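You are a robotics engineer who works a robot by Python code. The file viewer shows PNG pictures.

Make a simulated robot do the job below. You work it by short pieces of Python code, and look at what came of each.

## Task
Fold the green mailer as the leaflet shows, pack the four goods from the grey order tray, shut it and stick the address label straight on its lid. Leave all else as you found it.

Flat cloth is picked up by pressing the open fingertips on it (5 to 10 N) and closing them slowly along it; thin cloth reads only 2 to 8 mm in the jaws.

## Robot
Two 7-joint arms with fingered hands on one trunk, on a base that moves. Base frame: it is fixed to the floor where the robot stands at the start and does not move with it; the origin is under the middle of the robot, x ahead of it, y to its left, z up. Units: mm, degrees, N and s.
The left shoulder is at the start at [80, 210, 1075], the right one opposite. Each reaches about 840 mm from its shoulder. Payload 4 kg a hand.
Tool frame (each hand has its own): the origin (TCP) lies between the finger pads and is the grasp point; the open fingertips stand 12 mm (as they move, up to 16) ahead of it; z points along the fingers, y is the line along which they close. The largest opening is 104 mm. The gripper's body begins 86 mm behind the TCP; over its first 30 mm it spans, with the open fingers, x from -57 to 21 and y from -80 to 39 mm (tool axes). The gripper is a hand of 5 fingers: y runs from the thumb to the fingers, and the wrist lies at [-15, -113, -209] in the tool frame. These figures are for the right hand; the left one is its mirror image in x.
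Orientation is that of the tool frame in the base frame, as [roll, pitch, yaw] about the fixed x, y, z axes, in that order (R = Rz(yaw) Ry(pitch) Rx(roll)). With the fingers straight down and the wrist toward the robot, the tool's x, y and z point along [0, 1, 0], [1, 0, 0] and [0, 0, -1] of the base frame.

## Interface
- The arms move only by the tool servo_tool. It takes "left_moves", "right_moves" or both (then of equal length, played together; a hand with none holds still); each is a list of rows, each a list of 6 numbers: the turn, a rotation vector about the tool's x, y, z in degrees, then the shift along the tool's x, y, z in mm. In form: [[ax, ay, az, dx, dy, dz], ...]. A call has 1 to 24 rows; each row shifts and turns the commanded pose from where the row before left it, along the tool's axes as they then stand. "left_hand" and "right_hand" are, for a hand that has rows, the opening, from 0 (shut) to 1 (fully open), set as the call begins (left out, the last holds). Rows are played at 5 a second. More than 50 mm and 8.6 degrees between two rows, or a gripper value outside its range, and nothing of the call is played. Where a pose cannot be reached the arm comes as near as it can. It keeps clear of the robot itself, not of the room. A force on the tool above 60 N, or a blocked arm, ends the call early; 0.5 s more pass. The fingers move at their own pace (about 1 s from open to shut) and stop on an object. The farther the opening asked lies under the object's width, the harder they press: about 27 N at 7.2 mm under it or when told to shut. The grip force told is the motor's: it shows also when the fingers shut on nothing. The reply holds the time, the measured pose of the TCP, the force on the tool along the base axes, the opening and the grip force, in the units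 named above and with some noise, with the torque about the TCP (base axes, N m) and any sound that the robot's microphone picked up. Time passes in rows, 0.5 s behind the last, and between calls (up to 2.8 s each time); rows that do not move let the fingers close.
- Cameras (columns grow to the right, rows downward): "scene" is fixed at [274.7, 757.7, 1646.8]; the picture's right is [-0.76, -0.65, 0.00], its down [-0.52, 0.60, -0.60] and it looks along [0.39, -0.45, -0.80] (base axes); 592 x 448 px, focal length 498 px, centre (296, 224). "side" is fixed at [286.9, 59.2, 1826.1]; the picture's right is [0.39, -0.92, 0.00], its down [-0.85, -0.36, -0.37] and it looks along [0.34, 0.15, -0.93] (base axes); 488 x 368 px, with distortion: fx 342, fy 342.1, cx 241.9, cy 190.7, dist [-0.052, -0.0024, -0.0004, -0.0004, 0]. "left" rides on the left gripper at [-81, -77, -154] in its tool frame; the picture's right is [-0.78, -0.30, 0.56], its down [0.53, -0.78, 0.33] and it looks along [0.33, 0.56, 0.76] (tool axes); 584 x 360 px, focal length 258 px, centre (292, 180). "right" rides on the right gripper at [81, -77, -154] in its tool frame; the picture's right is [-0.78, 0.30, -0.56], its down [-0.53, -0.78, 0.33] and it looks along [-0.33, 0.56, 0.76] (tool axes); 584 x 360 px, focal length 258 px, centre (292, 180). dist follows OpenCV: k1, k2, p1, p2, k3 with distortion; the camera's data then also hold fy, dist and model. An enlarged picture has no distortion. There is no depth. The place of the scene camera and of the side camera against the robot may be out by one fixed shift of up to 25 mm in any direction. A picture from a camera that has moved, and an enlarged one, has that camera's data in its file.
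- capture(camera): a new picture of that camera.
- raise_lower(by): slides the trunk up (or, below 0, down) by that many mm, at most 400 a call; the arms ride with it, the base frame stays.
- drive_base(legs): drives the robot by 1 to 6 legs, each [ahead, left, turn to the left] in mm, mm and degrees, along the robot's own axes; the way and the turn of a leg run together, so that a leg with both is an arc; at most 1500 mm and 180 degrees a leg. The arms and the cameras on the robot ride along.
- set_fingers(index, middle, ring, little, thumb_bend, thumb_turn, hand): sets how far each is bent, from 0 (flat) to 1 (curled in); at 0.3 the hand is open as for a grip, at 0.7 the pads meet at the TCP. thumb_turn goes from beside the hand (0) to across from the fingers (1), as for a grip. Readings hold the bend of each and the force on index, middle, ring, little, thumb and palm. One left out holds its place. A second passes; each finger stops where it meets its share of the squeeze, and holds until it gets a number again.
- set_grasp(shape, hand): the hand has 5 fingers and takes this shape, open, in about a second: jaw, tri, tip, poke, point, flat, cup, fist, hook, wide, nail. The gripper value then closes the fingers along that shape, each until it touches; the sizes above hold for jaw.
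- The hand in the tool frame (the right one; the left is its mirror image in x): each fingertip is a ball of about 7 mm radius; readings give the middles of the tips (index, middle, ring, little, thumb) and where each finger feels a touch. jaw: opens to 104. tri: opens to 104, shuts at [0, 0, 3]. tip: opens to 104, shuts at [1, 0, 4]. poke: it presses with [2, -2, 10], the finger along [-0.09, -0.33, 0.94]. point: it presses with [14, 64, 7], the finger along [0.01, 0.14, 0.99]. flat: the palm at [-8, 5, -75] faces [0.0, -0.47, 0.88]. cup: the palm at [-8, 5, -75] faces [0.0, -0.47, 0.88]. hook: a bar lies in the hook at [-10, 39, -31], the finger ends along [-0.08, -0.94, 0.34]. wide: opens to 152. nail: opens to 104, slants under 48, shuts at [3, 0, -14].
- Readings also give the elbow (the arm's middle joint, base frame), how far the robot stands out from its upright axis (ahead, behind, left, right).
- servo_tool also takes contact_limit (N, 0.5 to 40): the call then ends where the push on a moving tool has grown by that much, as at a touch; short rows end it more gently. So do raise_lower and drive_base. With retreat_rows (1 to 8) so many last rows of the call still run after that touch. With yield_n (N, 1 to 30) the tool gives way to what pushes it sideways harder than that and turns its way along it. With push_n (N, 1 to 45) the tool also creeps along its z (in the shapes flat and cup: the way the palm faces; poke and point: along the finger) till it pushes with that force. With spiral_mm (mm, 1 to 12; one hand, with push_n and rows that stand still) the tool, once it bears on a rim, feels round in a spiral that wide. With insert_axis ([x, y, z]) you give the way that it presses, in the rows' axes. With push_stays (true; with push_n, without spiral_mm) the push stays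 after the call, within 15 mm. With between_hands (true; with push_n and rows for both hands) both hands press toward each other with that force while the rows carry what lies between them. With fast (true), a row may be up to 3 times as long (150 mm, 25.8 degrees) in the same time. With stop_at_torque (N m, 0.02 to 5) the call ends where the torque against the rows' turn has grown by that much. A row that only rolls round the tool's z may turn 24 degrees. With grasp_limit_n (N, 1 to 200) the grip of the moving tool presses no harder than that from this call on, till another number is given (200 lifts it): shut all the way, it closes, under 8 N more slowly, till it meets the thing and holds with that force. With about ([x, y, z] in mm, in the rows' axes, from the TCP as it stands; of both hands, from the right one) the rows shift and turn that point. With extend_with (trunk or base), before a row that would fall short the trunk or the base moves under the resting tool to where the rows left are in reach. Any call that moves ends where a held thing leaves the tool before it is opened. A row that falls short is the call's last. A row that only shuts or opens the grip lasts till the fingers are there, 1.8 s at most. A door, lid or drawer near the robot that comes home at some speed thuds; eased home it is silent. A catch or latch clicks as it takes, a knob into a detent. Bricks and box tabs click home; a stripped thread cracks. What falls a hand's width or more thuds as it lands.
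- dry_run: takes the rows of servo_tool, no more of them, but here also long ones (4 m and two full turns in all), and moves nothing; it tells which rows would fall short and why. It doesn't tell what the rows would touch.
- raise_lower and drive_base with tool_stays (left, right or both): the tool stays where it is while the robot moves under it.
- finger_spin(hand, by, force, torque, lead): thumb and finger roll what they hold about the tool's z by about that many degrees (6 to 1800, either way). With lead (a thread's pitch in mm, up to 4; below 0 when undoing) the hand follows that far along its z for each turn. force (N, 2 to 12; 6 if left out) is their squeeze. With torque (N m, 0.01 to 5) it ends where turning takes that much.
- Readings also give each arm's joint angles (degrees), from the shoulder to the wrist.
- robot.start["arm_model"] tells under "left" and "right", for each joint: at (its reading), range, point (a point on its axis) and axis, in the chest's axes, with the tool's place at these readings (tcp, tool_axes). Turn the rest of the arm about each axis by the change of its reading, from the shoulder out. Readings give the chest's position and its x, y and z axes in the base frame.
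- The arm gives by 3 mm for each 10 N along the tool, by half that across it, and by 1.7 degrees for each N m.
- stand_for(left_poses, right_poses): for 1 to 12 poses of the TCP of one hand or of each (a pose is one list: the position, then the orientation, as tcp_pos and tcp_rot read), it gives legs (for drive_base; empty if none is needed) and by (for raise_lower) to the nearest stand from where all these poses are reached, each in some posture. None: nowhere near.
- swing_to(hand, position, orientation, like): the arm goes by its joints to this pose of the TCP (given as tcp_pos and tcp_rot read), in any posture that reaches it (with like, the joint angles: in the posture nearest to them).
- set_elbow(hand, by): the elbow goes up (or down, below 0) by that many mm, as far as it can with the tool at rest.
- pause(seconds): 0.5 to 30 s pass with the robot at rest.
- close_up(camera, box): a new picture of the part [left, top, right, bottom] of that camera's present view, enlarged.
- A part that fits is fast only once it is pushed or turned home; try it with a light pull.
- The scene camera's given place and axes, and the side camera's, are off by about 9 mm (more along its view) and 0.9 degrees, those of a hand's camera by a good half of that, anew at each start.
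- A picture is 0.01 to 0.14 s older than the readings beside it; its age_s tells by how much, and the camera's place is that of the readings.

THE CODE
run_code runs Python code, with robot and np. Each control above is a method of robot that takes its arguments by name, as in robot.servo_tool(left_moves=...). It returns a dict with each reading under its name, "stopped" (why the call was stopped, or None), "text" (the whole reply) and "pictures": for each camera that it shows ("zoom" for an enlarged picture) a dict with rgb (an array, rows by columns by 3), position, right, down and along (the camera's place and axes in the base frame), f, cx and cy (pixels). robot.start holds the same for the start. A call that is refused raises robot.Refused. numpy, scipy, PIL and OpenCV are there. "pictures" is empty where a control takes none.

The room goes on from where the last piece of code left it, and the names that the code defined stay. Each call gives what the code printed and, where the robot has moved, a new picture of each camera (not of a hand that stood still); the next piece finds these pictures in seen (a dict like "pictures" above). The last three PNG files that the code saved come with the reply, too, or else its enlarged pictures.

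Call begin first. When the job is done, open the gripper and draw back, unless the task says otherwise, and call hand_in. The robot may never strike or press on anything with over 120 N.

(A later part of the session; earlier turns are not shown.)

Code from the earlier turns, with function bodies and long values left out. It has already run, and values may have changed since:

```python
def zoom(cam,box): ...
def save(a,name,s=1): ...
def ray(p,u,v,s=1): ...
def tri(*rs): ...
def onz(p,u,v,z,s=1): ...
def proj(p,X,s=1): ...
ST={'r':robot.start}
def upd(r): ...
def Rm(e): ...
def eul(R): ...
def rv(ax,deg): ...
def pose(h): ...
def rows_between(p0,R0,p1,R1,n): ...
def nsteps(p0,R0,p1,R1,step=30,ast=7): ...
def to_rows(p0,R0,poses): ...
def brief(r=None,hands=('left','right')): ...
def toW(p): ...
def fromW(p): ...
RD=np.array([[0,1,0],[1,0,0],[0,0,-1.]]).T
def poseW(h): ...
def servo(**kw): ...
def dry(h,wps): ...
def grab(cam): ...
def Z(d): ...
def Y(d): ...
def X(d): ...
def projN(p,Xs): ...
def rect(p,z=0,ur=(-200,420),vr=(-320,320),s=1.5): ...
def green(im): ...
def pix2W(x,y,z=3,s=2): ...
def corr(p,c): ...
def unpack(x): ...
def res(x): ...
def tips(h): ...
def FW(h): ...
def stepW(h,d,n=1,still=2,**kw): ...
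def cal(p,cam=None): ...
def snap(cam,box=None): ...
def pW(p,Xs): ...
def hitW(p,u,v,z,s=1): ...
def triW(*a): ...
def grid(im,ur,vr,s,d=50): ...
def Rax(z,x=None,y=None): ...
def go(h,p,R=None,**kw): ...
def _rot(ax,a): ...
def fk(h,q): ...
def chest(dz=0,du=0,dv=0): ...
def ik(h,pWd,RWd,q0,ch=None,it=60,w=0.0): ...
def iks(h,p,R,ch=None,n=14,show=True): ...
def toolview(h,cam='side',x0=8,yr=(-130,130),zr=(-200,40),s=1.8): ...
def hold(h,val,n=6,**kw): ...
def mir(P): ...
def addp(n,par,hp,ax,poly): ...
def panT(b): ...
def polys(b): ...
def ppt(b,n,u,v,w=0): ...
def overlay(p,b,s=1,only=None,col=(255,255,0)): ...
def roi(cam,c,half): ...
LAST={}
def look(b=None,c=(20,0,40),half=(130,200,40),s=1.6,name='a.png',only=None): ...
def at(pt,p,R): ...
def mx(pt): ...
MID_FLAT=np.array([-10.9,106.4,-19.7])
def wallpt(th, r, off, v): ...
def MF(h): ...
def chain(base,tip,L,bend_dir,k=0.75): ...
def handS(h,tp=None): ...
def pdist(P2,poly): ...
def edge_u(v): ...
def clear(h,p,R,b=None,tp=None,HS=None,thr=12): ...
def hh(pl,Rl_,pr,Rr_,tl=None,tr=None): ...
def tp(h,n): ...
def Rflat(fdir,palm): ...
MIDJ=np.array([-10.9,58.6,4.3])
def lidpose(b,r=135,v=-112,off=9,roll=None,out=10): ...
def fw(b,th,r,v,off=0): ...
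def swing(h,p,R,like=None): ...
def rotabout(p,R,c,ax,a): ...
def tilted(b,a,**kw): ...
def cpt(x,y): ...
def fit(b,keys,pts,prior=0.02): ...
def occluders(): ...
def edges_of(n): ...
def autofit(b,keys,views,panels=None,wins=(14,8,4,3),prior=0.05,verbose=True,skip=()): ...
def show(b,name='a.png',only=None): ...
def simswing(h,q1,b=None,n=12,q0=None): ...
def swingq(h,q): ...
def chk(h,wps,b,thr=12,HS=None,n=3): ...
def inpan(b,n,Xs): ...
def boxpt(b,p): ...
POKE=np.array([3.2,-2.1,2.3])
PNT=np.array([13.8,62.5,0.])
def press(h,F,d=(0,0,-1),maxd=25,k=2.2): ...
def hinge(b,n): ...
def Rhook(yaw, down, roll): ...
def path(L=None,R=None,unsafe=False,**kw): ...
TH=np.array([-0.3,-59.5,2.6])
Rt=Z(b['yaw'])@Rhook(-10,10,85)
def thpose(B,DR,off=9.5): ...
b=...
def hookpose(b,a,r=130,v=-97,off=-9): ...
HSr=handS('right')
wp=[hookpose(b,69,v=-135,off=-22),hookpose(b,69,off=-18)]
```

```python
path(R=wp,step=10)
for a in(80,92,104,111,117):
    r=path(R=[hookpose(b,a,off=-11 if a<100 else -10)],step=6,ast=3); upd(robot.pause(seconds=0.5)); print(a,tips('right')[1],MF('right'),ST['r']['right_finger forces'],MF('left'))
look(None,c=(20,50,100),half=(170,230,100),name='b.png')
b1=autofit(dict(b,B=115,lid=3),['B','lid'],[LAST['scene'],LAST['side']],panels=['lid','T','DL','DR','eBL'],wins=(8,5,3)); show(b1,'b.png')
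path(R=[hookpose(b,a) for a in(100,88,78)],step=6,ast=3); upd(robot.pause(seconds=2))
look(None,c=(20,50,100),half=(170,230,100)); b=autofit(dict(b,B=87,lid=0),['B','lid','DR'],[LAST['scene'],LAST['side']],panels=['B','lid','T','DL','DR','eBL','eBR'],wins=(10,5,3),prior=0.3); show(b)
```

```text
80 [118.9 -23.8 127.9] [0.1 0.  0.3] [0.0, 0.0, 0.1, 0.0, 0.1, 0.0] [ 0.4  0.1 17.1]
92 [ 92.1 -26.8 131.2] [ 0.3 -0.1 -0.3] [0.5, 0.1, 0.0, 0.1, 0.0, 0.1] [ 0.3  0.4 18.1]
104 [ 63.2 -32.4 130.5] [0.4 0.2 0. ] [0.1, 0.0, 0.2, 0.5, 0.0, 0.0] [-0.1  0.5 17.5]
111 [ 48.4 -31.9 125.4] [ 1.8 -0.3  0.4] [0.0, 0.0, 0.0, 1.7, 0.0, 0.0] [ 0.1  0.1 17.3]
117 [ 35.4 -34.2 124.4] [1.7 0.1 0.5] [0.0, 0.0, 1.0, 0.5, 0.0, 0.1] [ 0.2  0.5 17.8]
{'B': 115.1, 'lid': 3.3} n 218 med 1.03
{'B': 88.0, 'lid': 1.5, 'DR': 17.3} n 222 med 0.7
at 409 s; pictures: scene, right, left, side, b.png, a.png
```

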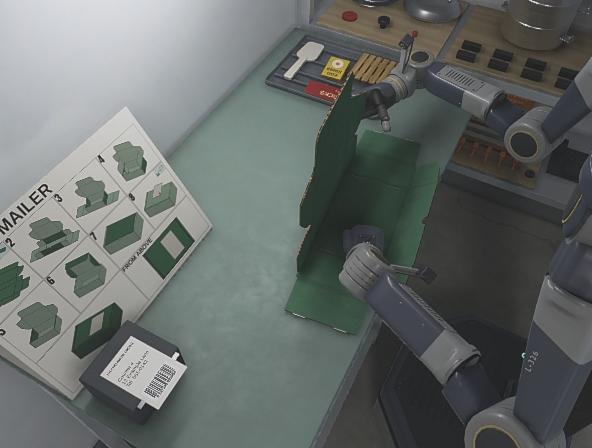

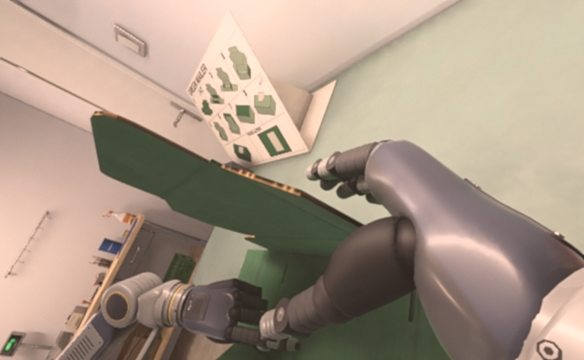

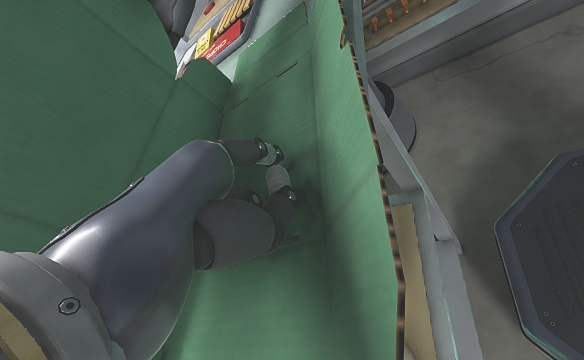

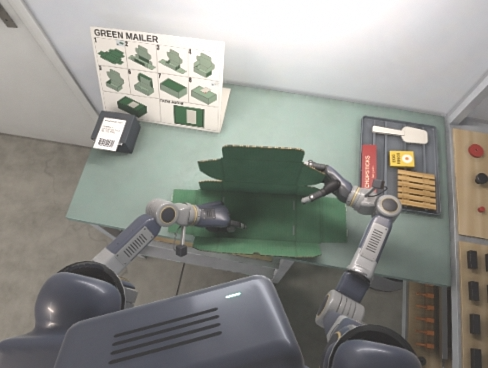

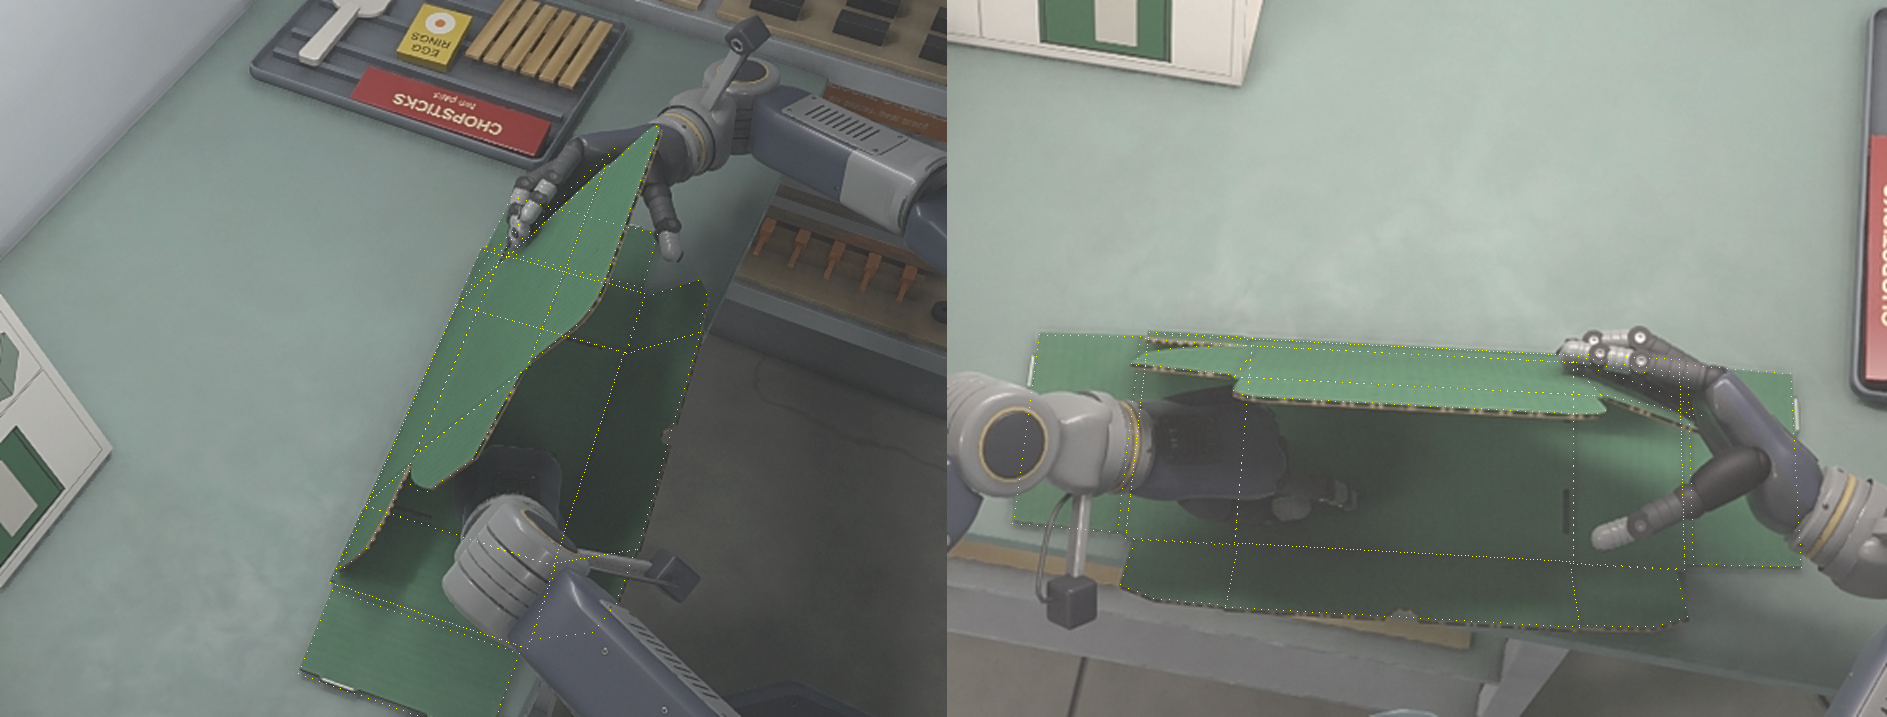

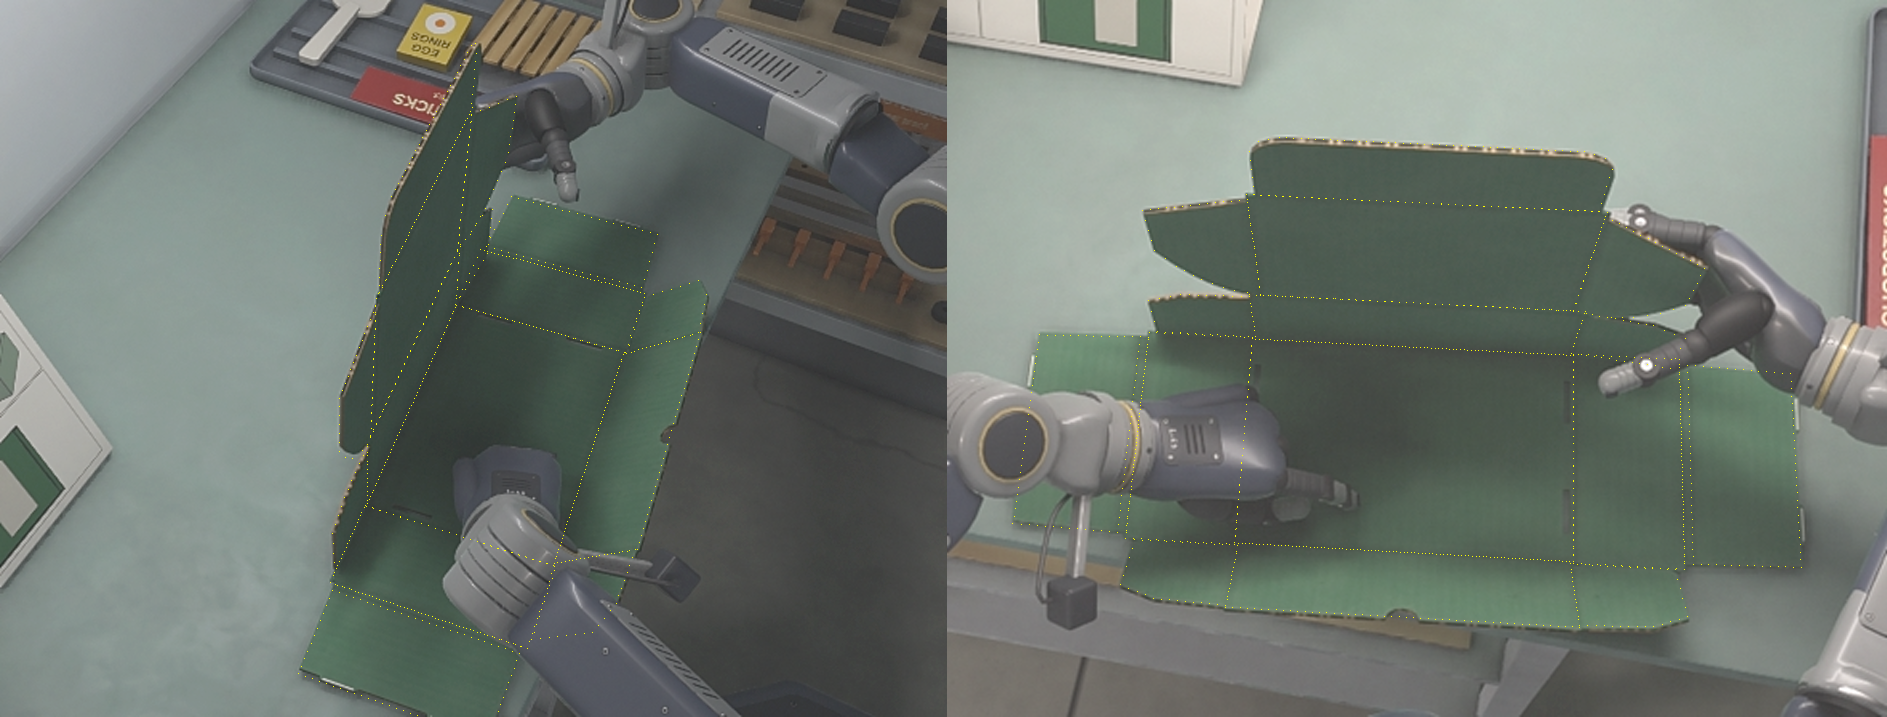

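```python
pR,RR=poseW('right')
wp=[(pR-RR[:,2]*95+[5,0,0],RR),(np.array([-80,-240,170.]),Z(50)@Y(-10)@RD)]
if chk('right',wp,b): path(R=wp)
upd(robot.set_grasp(shape='flat',hand='right'))
for nm,pt in(('poke',POKE),('point',PNT)):
  HS=handS('left',tp('left',nm))
  for pit in(0,12):
    for yaw in(-70,-85):
      for uv in((-5,50),(8,50)):
        R=Z(yaw+b['yaw'])@Y(-pit)@RD; p,R=at(mx(pt),boxpt(b,(*uv,10)),R)
        c1=clear('left',p,R,dict(b,F=118),HS=HS,thr=14); c1={k:v for k,v in c1.items() if not(k in('base','table','SL'))}
        print(nm,pit,yaw,uv,c1)
```

```text
right every row is in reach | {}
poke 0 -70 (-5, 50) {'F': (5.1, 'th1')}
poke 0 -70 (8, 50) {'B': (9.1, 'lit1'), 'lid': (4.5, 'palm')}
poke 0 -85 (-5, 50) {}
poke 0 -85 (8, 50) {'B': (12.1, 'lit1'), 'lid': (5.3, 'palm'), 'DL': (7.4, 'wrist')}
poke 12 -70 (-5, 50) {'F': (1.1, 'th1'), 'eFL': (8.8, 'th1')}
poke 12 -70 (8, 50) {'F': (13.8, 'th1'), 'lid': (11.6, 'palm')}
poke 12 -85 (-5, 50) {'F': (13.8, 'th1')}
poke 12 -85 (8, 50) {'B': (13.8, 'lit1'), 'lid': (7.1, 'palm')}
point 0 -70 (-5, 50) {'F': (2.4, 'th1'), 'eFL': (-3.3, 'th1')}
point 0 -70 (8, 50) {'F': (11.9, 'th1'), 'eFL': (9.6, 'th1')}
point 0 -85 (-5, 50) {'lid': (13.3, 'palm'), 'DL': (13.4, 'palm')}
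point 0 -85 (8, 50) {'B': (7.4, 'lit1'), 'lid': (0.3, 'palm'), 'eBL': (13.3, 'lit1'), 'DL': (0.4, 'palm')}
point 12 -70 (-5, 50) {'F': (12.3, 'th1'), 'eFL': (-7.4, 'th1')}
point 12 -70 (8, 50) {'eFL': (5.0, 'th1')}
point 12 -85 (-5, 50) {}
point 12 -85 (8, 50) {'B': (6.4, 'lit1'), 'lid': (6.5, 'lit1'), 'eBL': (7.1, 'lit1'), 'DL': (2.0, 'palm')}
at 414 s; pictures: scene, right, left, side
```

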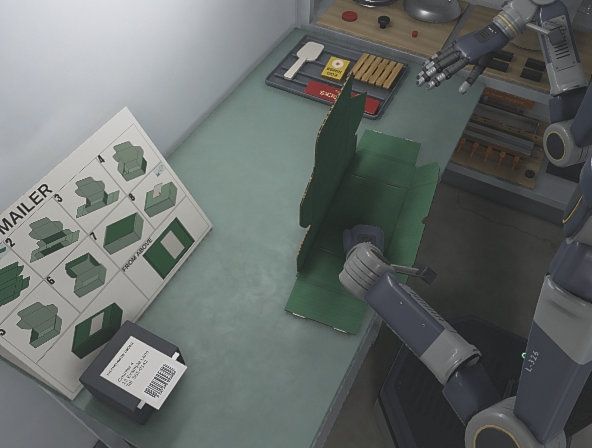

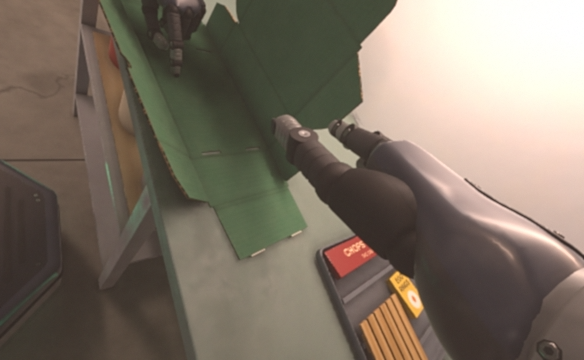

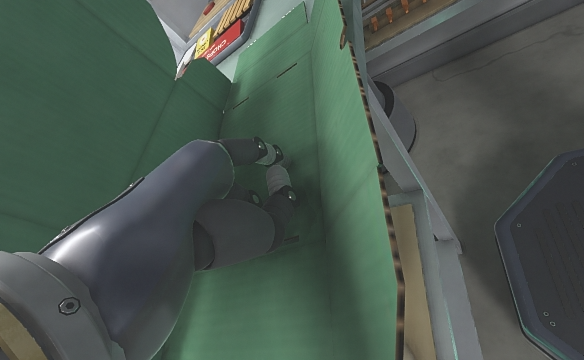

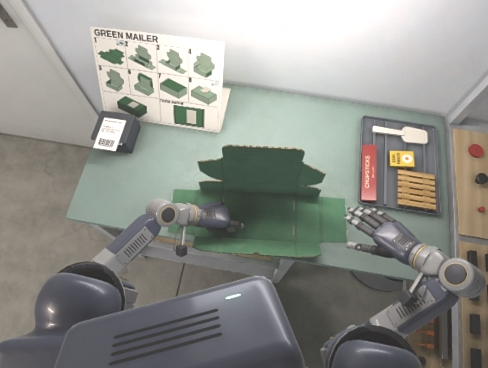

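```python
pL,RL=poseW('left'); path(L=[(pL+[0,0,30],RL),(pL+[0,30,95],RL)],step=15)
r=upd(robot.drive_base(legs=[[-60,0,0]])); print(r['stopped'],chest()[0]); brief()
look(None,c=(20,50,80),half=(170,230,80)); b=autofit(b,['u','v','yaw','F','B','lid','DR','eBR'],[LAST['scene'],LAST['side']],wins=(6,4,3),prior=0.3); show(b)
def holdpose(h,b,u,v,z,yaw,pit,pt=PNT):
    R=Z(yaw+b['yaw'])@Y(-pit)@RD; return at(mx(pt) if h=='left' else pt,boxpt(b,(u,v,z)),R)
wpL=[holdpose('left',b,-8,70,90,-84,10),holdpose('left',b,-6,50,16,-84,10)]
chk('left',wpL,b)
Rr=Z(b['yaw']+22)@Y(-17)@RD
def fpose(th,r=58,v=-15,off=9): return at(MID_FLAT,fw(b,th,r,v,off),Rr)
wpR=[at(MID_FLAT,(-150,-100,140),Rr),at(MID_FLAT,(-175,5,60),Rr),fpose(42,off=22),fpose(42,off=11)]
chk('right',wpR+[fpose(a) for a in(60,90,116)],b)
```

```text
None [-495.7   53.3  448.6]
L W [-127.4  180.6   81.1] rot [172.   -0.2  32.6] F [ 0.1 -0.7  0.1] w 96.2 ff [0.0, 0.0, 0.1, 0.0, 0.0, 0.1] j [-94, -42, 75, 110, 71, -62, -47]
R W [-138.7 -241.1  168.5] rot [169.7  -0.3 150.9] F [-0.3 -0.1  0.1] w 95.9 ff [0.0, 0.0, 0.0, 0.0, 0.0, 0.0] j [66, 17, -21, 112, 62, -115, -60]
{'u': -6.6, 'v': 56.6, 'yaw': 8.5, 'F': 41.7, 'B': 88.0, 'lid': 1.8, 'DR': 15.3, 'eBR': 4.8} n 486 med 0.77
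left left hand would fall short: row 1, 2 (row 1: joint 1 at its end (1 is at the shoulder); short by 56.0 mm and 5.0 degrees; another posture of the arm reaches the last pose; with extend_with the robot looks for a place from which th | {'base': (5.9, 'idx3', [-22.0, 168.0, 5.0]), 'table': (8.7, 'idx3', [-22.0, 168.0, 5.0])}
right every row is in reach | {'F': (-8.8, 'rng3', [-210.0, -15.0, -8.0])}
at 418 s; pictures: scene, right, left, side, a.png
```

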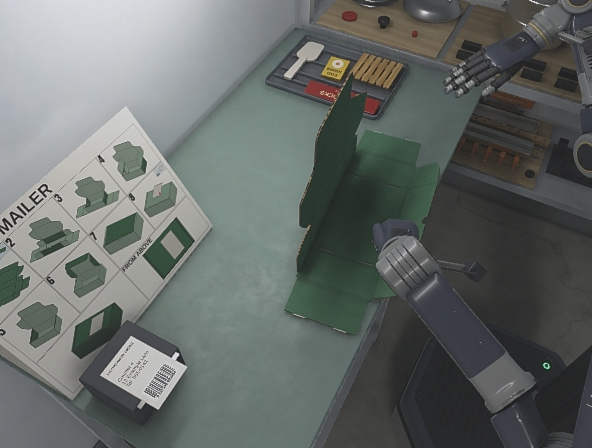

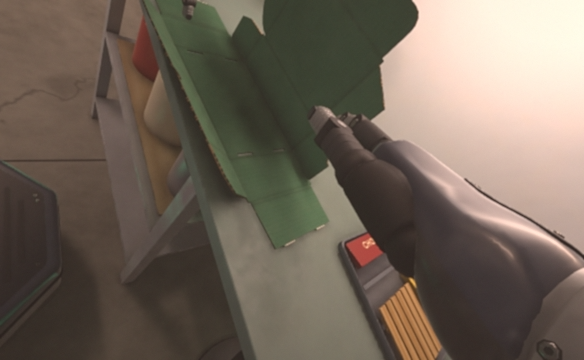

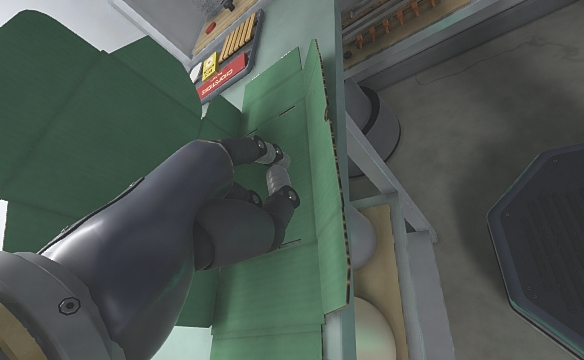

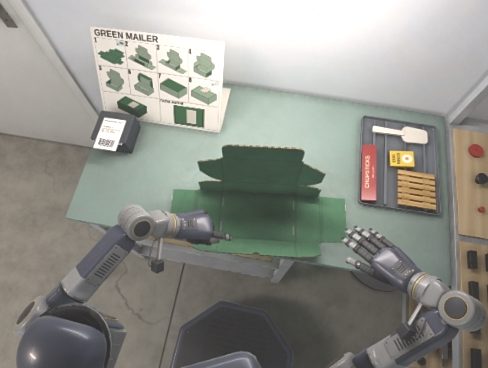

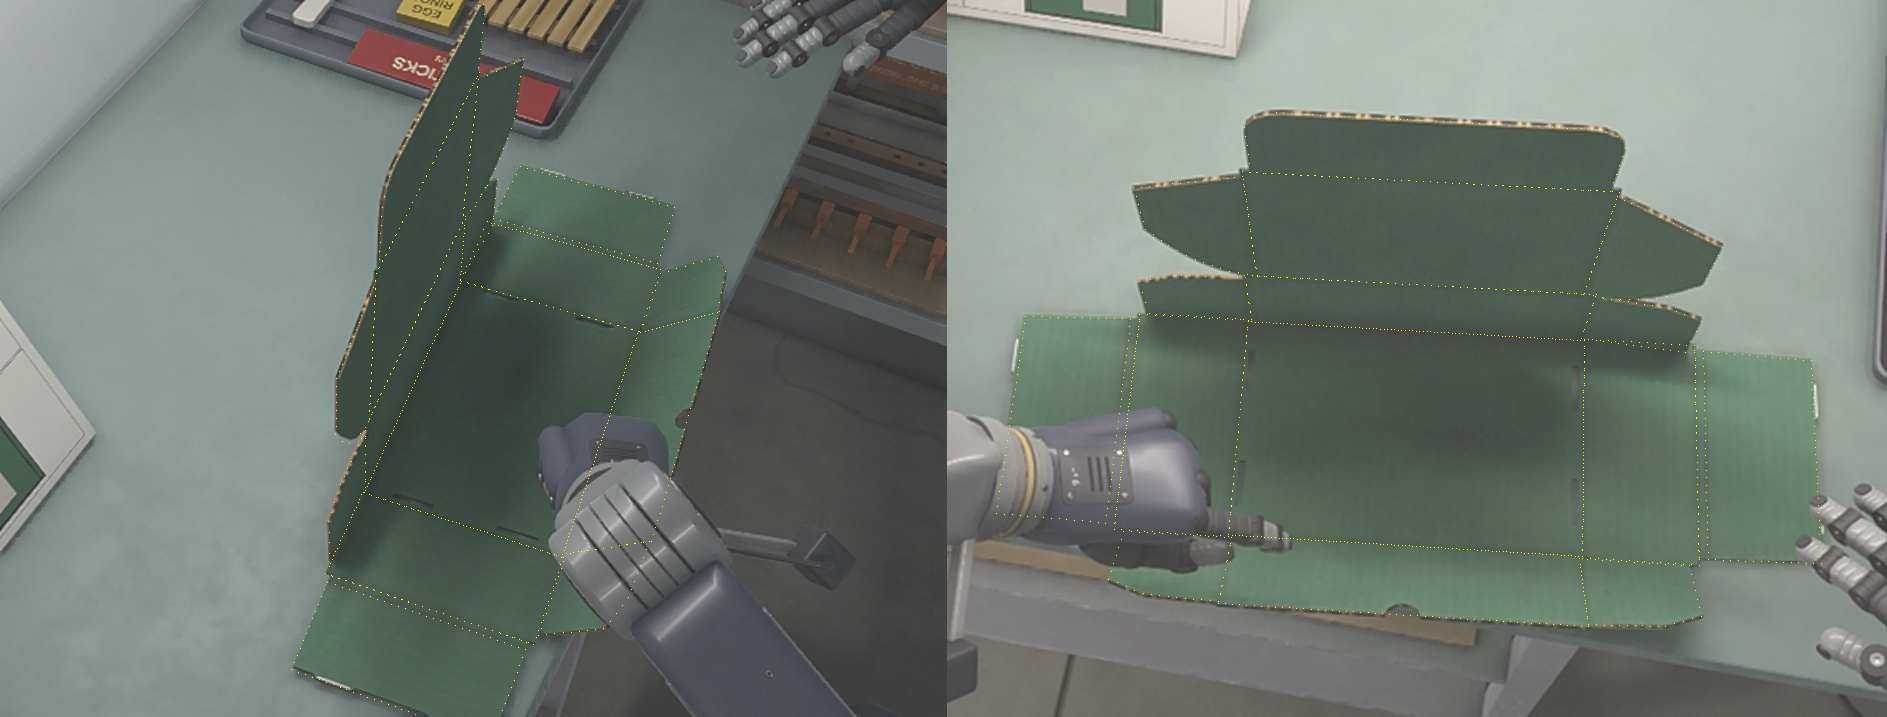

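```python
def swingclear(h,q1,b=None,n=12):
    q0=np.array(ST['r'][h+'_joint angles']);c,Rc=chest();HS=handS(h);worst={};dev=0;p0=poseW(h)[0]
    for t in np.linspace(0,1,n):
        q=q0+(np.array(q1)-q0)*t;p,R,pts,_=fk(h,q);p=c+Rc@p;R=Rc@R;dev=max(dev,np.linalg.norm(p-p0))
        for k,v in clear(h,p,R,b,HS=HS,thr=40).items():
            if k not in worst or v[0]<worst[k][0]: worst[k]=v
    print('swing dev',round(dev),worst); return min([v[0] for v in worst.values()]+[99])
def rebranch(h,b,seed=(20,15,0)):
    r=upd(robot.set_elbow(hand=h,by=-200)); q0=np.array(r[h+'_joint angles']); print('q',q0,'elbow',toW(r[h+'_elbow']))
    p,R=poseW(h); s0=q0.copy(); s0[:3]=[np.clip(q0[0]+q0[2],-60,60),max(abs(q0[1]),10),0]
    q,e,m,el=ik(h,p,R,s0); print('to',q,e,m)
    if e<2 and swingclear(h,q,b)>25: swing(h,p,R,q)
path(L=[((-60,330,170),Z(-40)@Y(-10)@RD)]); brief(hands=['left'])
rebranch('left',b)
chk('left',wpL,b)
```

```text
L W [-60.3 332.1 168.3] rot [170.1   0.3  60.6] F [-0.9 -1.4 -0.3] w 96.2 ff [0.1, 0.0, 0.1, 0.0, 0.0, 0.0] j [-89, -52, 97, 108, 79, -66, -33]
q [-104.8  -26.8  129.7  107.7   61.1  -90.7  -43.1] elbow [-402.   387.1  175.2]
to [  35.7   19.2   -1.6  107.4   47.2 -104.3  -52.8] 1.752809109981554e-05 10.729450834761863
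swing dev 148 {}
L W [-60.5 331.  167.3] rot [169.9   0.1  60.4] F [-0.3 -0.1  0.2] w 96.2 ff [0.0, 0.0, 0.0, 0.0, 0.0, 0.0] j [35, 19, -1, 108, 47, -105, -53]
elbow [-353.3  308.5  159.4]
left every row is in reach | {'base': (5.9, 'idx3', [-22.0, 168.0, 5.0]), 'table': (8.7, 'idx3', [-22.0, 168.0, 5.0])}
at 426 s; pictures: scene, left, side
```

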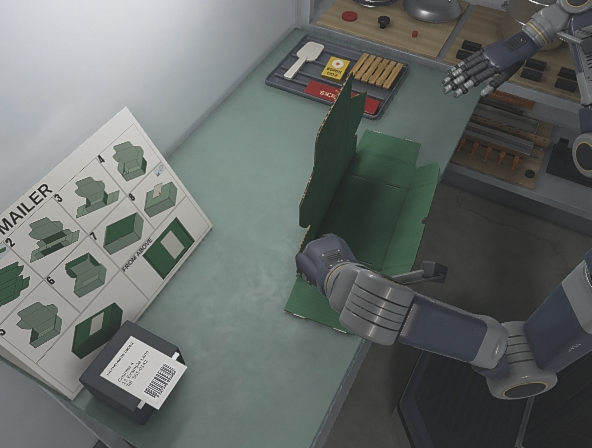

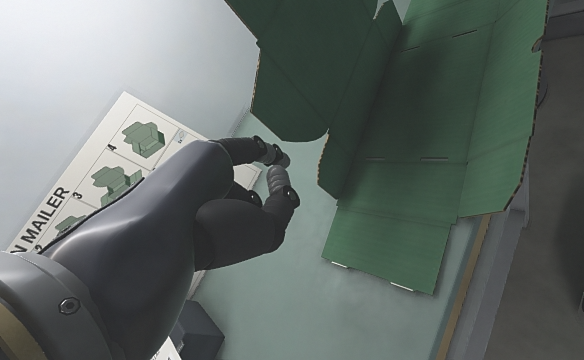

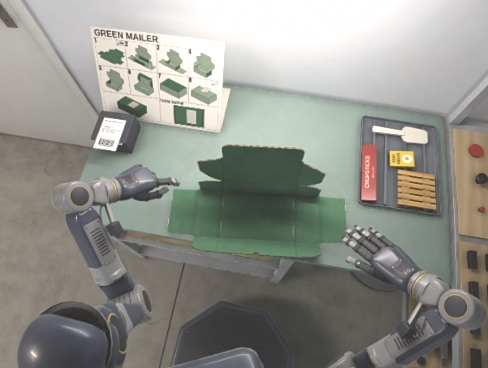

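```python
path(L=wpL[:1]); path(L=wpL[1:],step=15); press('left',17)
wpR=[at(MID_FLAT,(-150,-100,140),Rr),at(MID_FLAT,(-180,5,50),Rr),fpose(42,r=60,off=24),fpose(42,r=60,off=12)]
chk('right',wpR,b)
path(R=wpR[:2]); path(R=wpR[2:],step=8)
for a in(55,70,85,100,108,116):
    r=path(R=[fpose(a,r=57)],step=5); upd(robot.pause(seconds=0.5)); print(a,inpan(b,'base',tips('right')[1:3]).ravel(),MF('right'),ST['r']['right_finger forces'],MF('left'))
look(None,c=(0,50,60),half=(150,230,60)); b1=autofit(dict(b,F=115),['F'],[LAST['scene'],LAST['side']],panels=['F','eFL','eFR'],wins=(10,5,3)); show(b1)
```

```text
press left moved 22.6 F [-1.5  2.  16.6] ff [17.1, 0.1, 0.1, 0.0, 0.1, 0.1]
right every row is in reach | {'F': (1.6, 'mid2', [-221.0, -17.0, -17.0])}
55 [-118.6  -14.8   38.9 -118.7  -39.8   42. ] [-1.3 -0.1 -1.1] [0.0, 1.0, 0.9, 0.0, 0.0, 0.0] [-1.  -1.4 17.9]
70 [-105.2  -14.7   49.  -105.5  -38.1   53.3] [-2.7 -0.2 -2.3] [0.0, 2.4, 0.8, 0.1, 0.0, 0.0] [-0.1 -2.1 17.2]
85 [-93.4 -14.4  57.  -92.7 -38.5  58.5] [-3.2 -0.3 -2.1] [0.1, 2.8, 1.0, 0.1, 0.0, 0.1] [ 0.  -1.3 16.8]
100 [-75.  -13.4  59.2 -76.  -38.4  58.5] [-3.5 -1.  -0.7] [0.1, 3.2, 0.0, 0.0, 0.0, 0.0] [ 0.3 -1.4 16.9]
108 [-66.6 -14.8  59.2 -67.5 -38.1  59.8] [-2.7 -0.1  0. ] [0.0, 4.1, 0.1, 0.1, 0.0, 0.1] [-0.5 -1.8 16.9]
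116 [-60.9 -13.9  55.2 -60.1 -39.   56.3] [-3.3  0.5  0.3] [0.0, 4.5, 0.0, 0.0, 0.0, 0.1] [ 0.2 -1.2 16.9]
{'F': 115.3} n 136 med 1.01
at 453 s; pictures: scene, right, left, side, a.png
```

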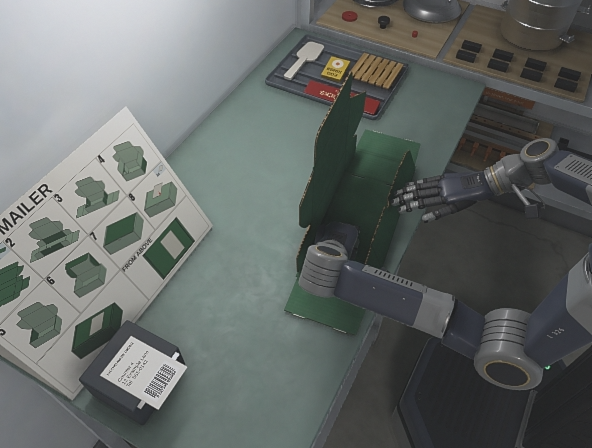

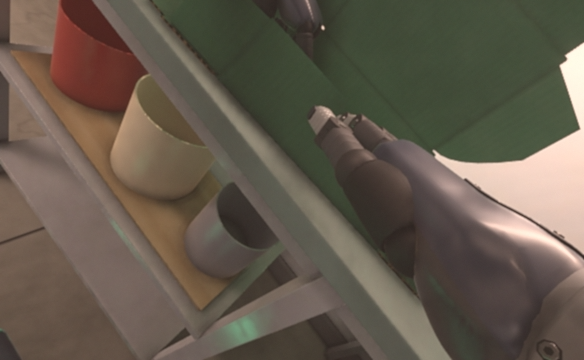

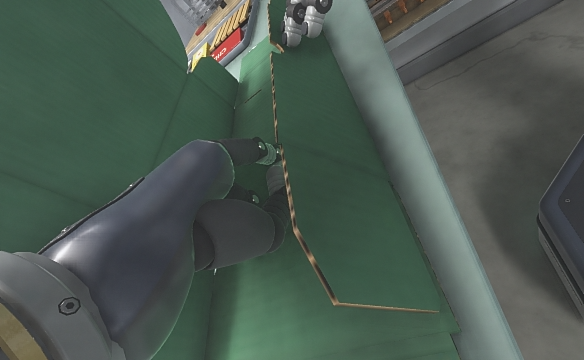

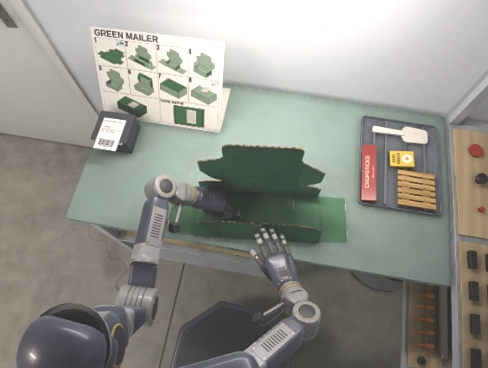

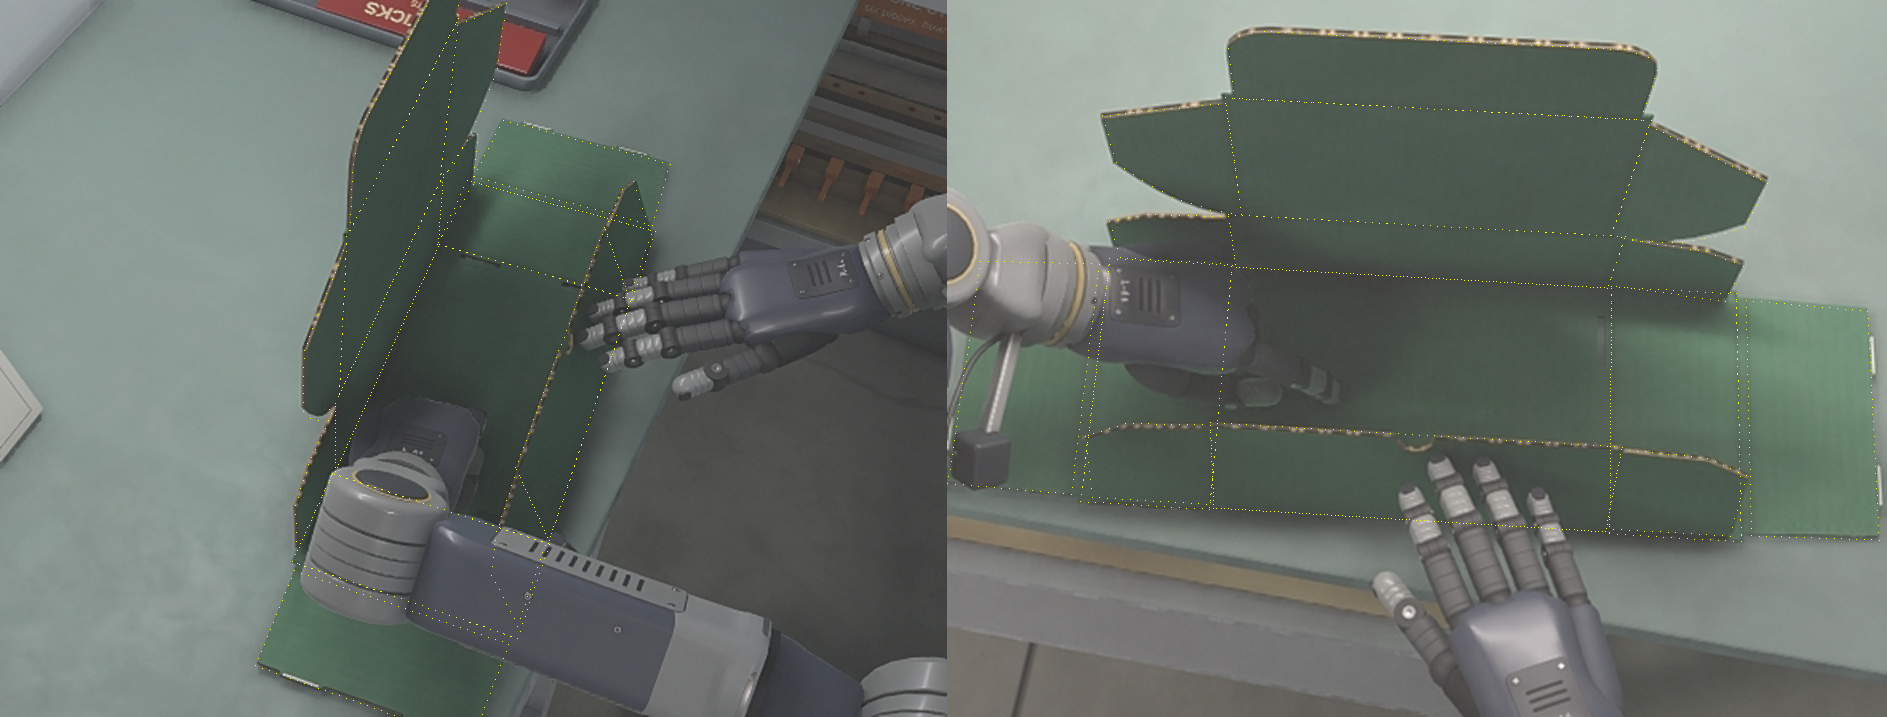

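```python
path(R=[fpose(100),fpose(85),fpose(80,off=22)],step=6); upd(robot.pause(seconds=2))
look(None,c=(0,50,60),half=(150,230,60)); b=autofit(dict(b,F=85),['F','B','lid'],[LAST['scene'],LAST['side']],wins=(10,5,3),prior=0.3); show(b)
```

```text
{'F': 79.4, 'B': 88.2, 'lid': 0.8} n 520 med 1.14
at 458 s; pictures: scene, right, side, a.png
```

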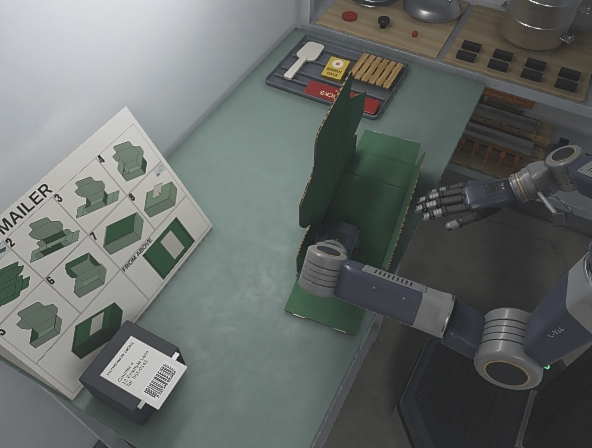

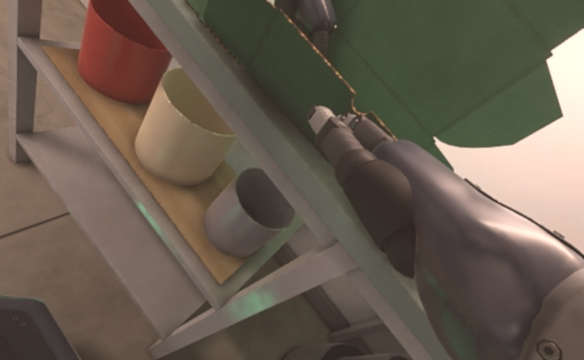

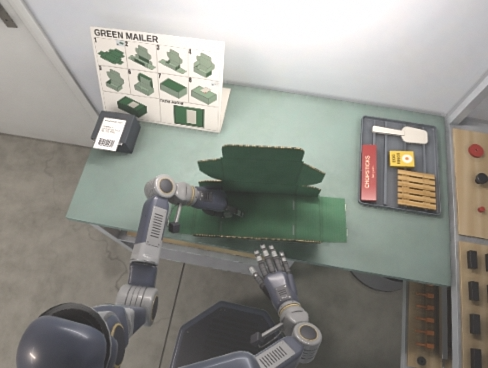

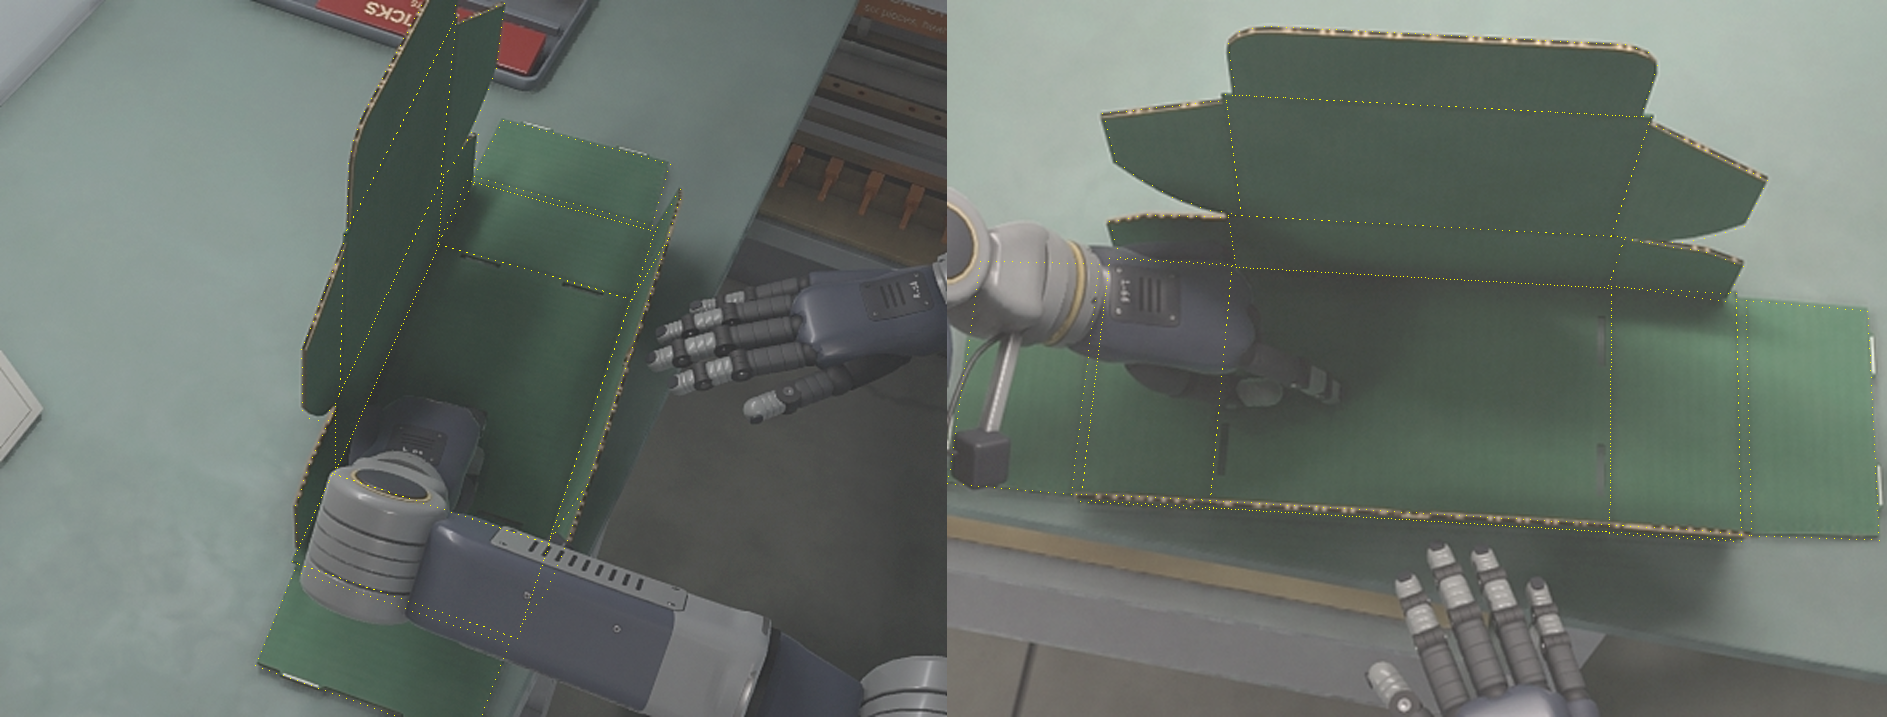

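```python
print(clear('left',*poseW('left'),dict(b,F=127),thr=20))
for a in(95,116,127):
    r=path(R=[fpose(a,r=57)],step=6); upd(robot.pause(seconds=0.5)); print(a,inpan(b,'base',tips('right')[1:3]).ravel(),MF('right'),ST['r']['right_finger forces'],MF('left'),ST['r']['left_finger forces'])
upd(robot.pause(seconds=2))
path(R=[fpose(105),fpose(90),fpose(84,off=22)],step=6); upd(robot.pause(seconds=2))
look(None,c=(0,50,60),half=(150,230,60)); b=autofit(dict(b,F=88),['F','B','lid'],[LAST['scene'],LAST['side']],wins=(10,5,3),prior=0.3); show(b)
```

```text
{'base': (-3.8, 'idx3'), 'F': (15.0, 'idx1'), 'B': (18.1, 'lit1'), 'lid': (19.3, 'lit1'), 'eFL': (7.9, 'th1'), 'eBL': (18.1, 'palm'), 'SL': (7.3, 'th2'), 'DL': (14.7, 'palm'), 'table': (-1.0, 'idx3')}
95 [-83.2 -14.7  55.1 -83.2 -39.4  56.8] [-1.5 -0.7 -0.2] [0.0, 1.7, 0.1, 0.1, 0.1, 0.0] [-0.1 -1.3 16.7] [17.0, 0.0, 0.1, 0.0, 0.0, 0.0]
116 [-59.3 -11.5  55.8 -59.2 -36.3  57.4] [-3.3 -0.4 -0.5] [0.0, 4.2, 0.0, 0.0, 0.0, 0.0] [ 0.9 -1.1 16.9] [16.6, 0.0, 0.1, 0.0, 0.0, 0.0]
127 [-50.9 -12.7  52.6 -50.8 -37.4  54.3] [-3.2  0.9  0.8] [0.0, 2.9, 0.0, 0.0, 0.0, 0.0] [-0.1 -0.9 17. ] [16.8, 0.1, 0.0, 0.0, 0.1, 0.1]
{'F': 92.3, 'B': 88.0, 'lid': 1.0} n 532 med 1.09
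at 469 s; pictures: scene, right, side, a.png
```

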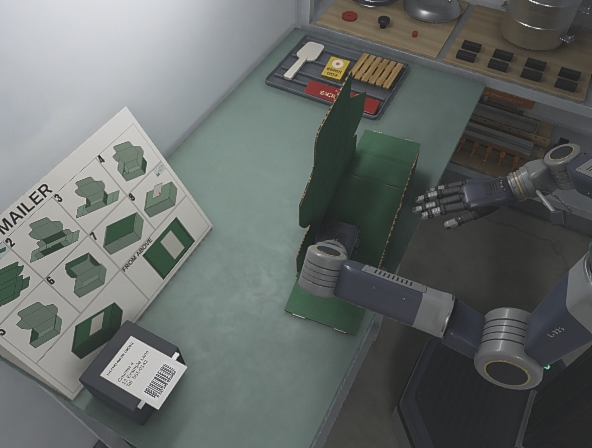

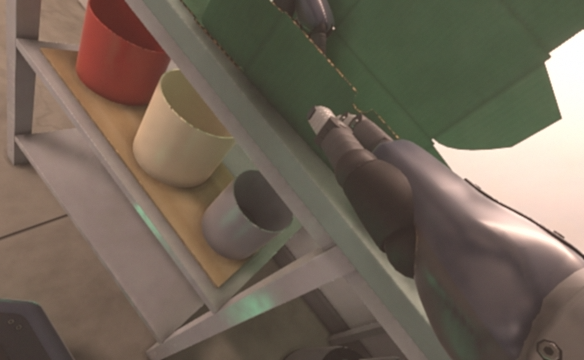

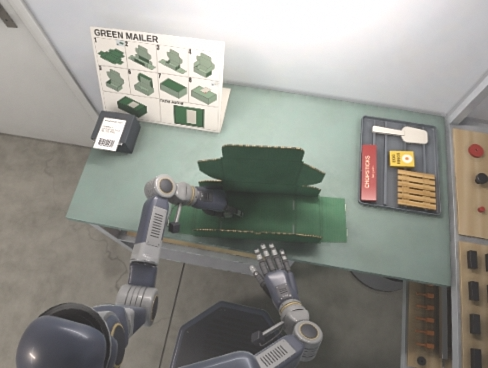

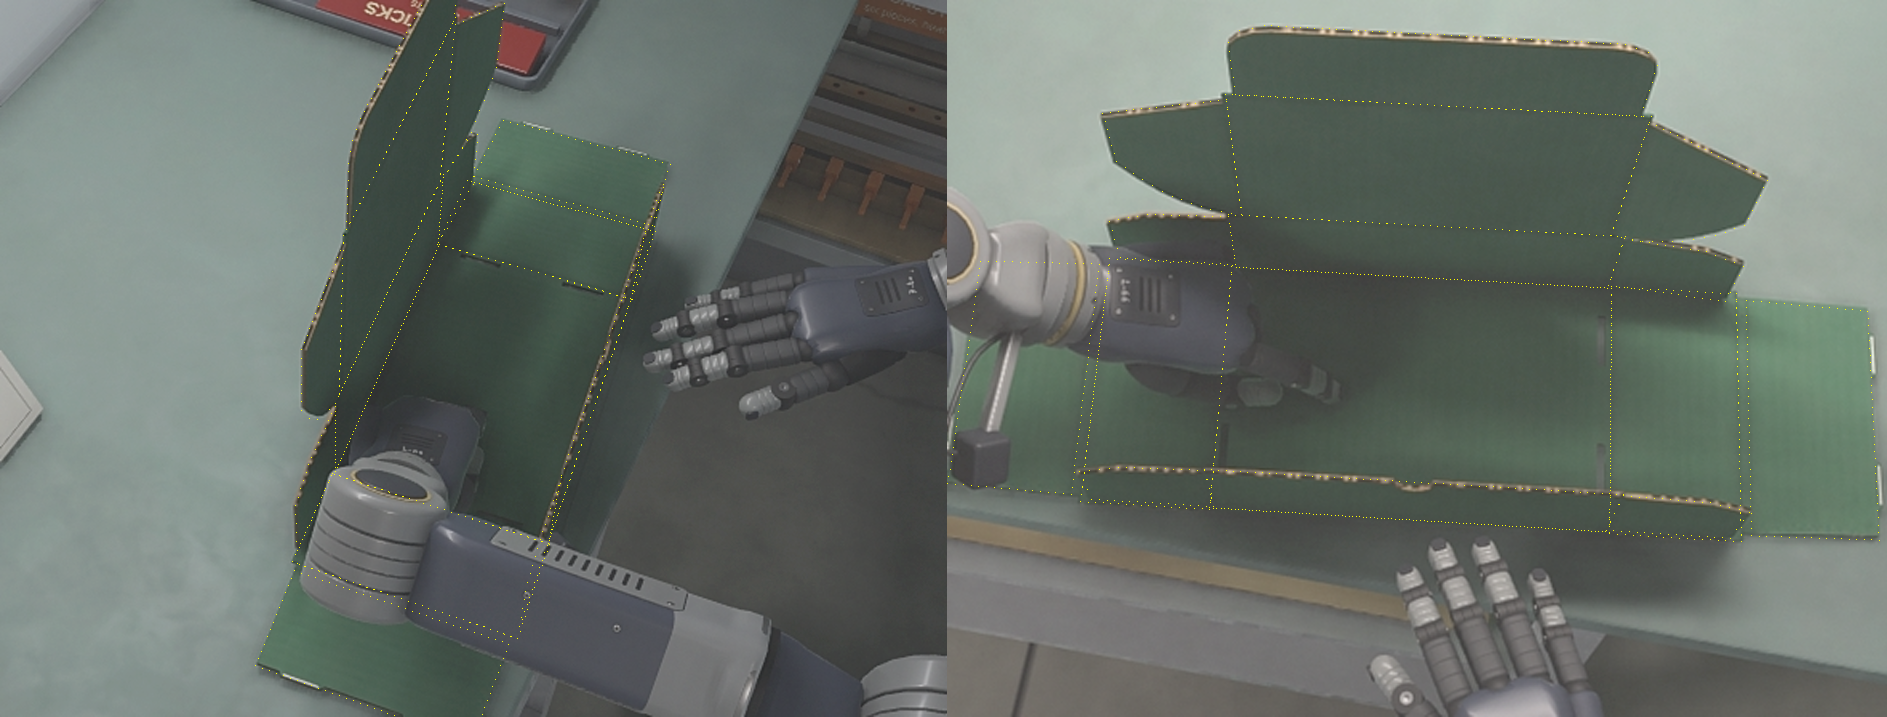

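```python
path(R=[at(MID_FLAT,(-130,-60,150),Rr),((-90,-130,150),Z(45)@RD)])
upd(robot.set_grasp(shape='point',hand='right')); upd(robot.pause(seconds=0.8)); PNT=np.array(ST['r']['right_fingertips'][0]); print(PNT)
Rn=Z(b['yaw']+50)@RD
def npose(th,r=64,off=-9.5): return at(PNT,fw(b,th,r,-70,off),Rn)
wp=[npose(92,r=115,off=-22),npose(92,off=-20),npose(92,off=-11)]
chk('right',wp,b); print(hh(*poseW('left'),*wp[1]))
path(R=wp,step=15); path(R=[npose(81)],step=3); upd(robot.pause(seconds=0.5)); print(ST['r']['right_finger forces'])
path(R=[npose(92,off=-16),npose(92,r=120,off=-20)],step=10)
look(None,c=(0,50,60),half=(150,230,60)); b=autofit(dict(b,F=86),['F','B','lid','eFR','eFL'],[LAST['scene'],LAST['side']],wins=(8,5,3),prior=0.3); show(b)
def earpose(h,b,n,a,r=56,z=28,off=9,pit=28,yaw=90):
    sg=1 if h=='left' else -1; u=(-77-z) if n[1]=='F' else (76+z)
    pt=ppt(dict(b,**{n:a}),n,u,sg*(115+r),-off); R=Z(b['yaw']-sg*yaw)@Y(-pit)@RD
    return at(mx(PNT) if h=='left' else PNT,pt,R)
HS=handS('right')
for n in('eFR','eBR'):
    for a in(0,30,60,90,125):
        p,R=earpose('right',b,n,a); print(n,a,clear('right',p,R,dict(b,**{n:a}),HS=HS,thr=10),hh(*poseW('left'),p,R))
```

```text
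[12.6 63.2 -1.1]
right every row is in reach | {'F': (1.4, 'idx3', [-82.0, -83.0, 64.0])}
(np.float64(128.2), 'idx2', 'idx3')
[0.6, 0.1, 0.0, 0.0, 0.1, 0.0]
{'F': 82.2, 'B': 88.1, 'lid': 0.9, 'eFR': -2.7, 'eFL': 1.4} n 470 med 0.93
eFR 0 {'eFR': (-3.0, 'idx2')} (np.float64(225.5), 'idx3', 'idx3')
eFR 30 {'eFR': (1.3, 'idx3')} (np.float64(214.3), 'idx3', 'idx3')
eFR 60 {'eFR': (1.1, 'idx3')} (np.float64(193.1), 'idx3', 'idx3')
eFR 90 {'eFR': (0.8, 'idx3')} (np.float64(165.5), 'idx3', 'idx3')
eFR 125 {'eFR': (0.2, 'idx3')} (np.float64(133.3), 'idx3', 'idx3')
eBR 0 {'eBR': (-1.7, 'idx2')} (np.float64(227.1), 'idx3', 'idx3')
eBR 30 {'eBR': (-0.0, 'idx3')} (np.float64(215.0), 'idx3', 'idx3')
eBR 60 {'eBR': (0.4, 'idx3')} (np.float64(193.2), 'idx3', 'idx3')
eBR 90 {'eBR': (0.8, 'idx3')} (np.float64(165.1), 'idx3', 'idx3')
eBR 125 {'eBR': (1.0, 'idx3'), 'DR': (3.6, 'rng1')} (np.float64(133.0), 'idx3', 'idx3')
at 480 s; pictures: scene, right, left, side, a.png
```

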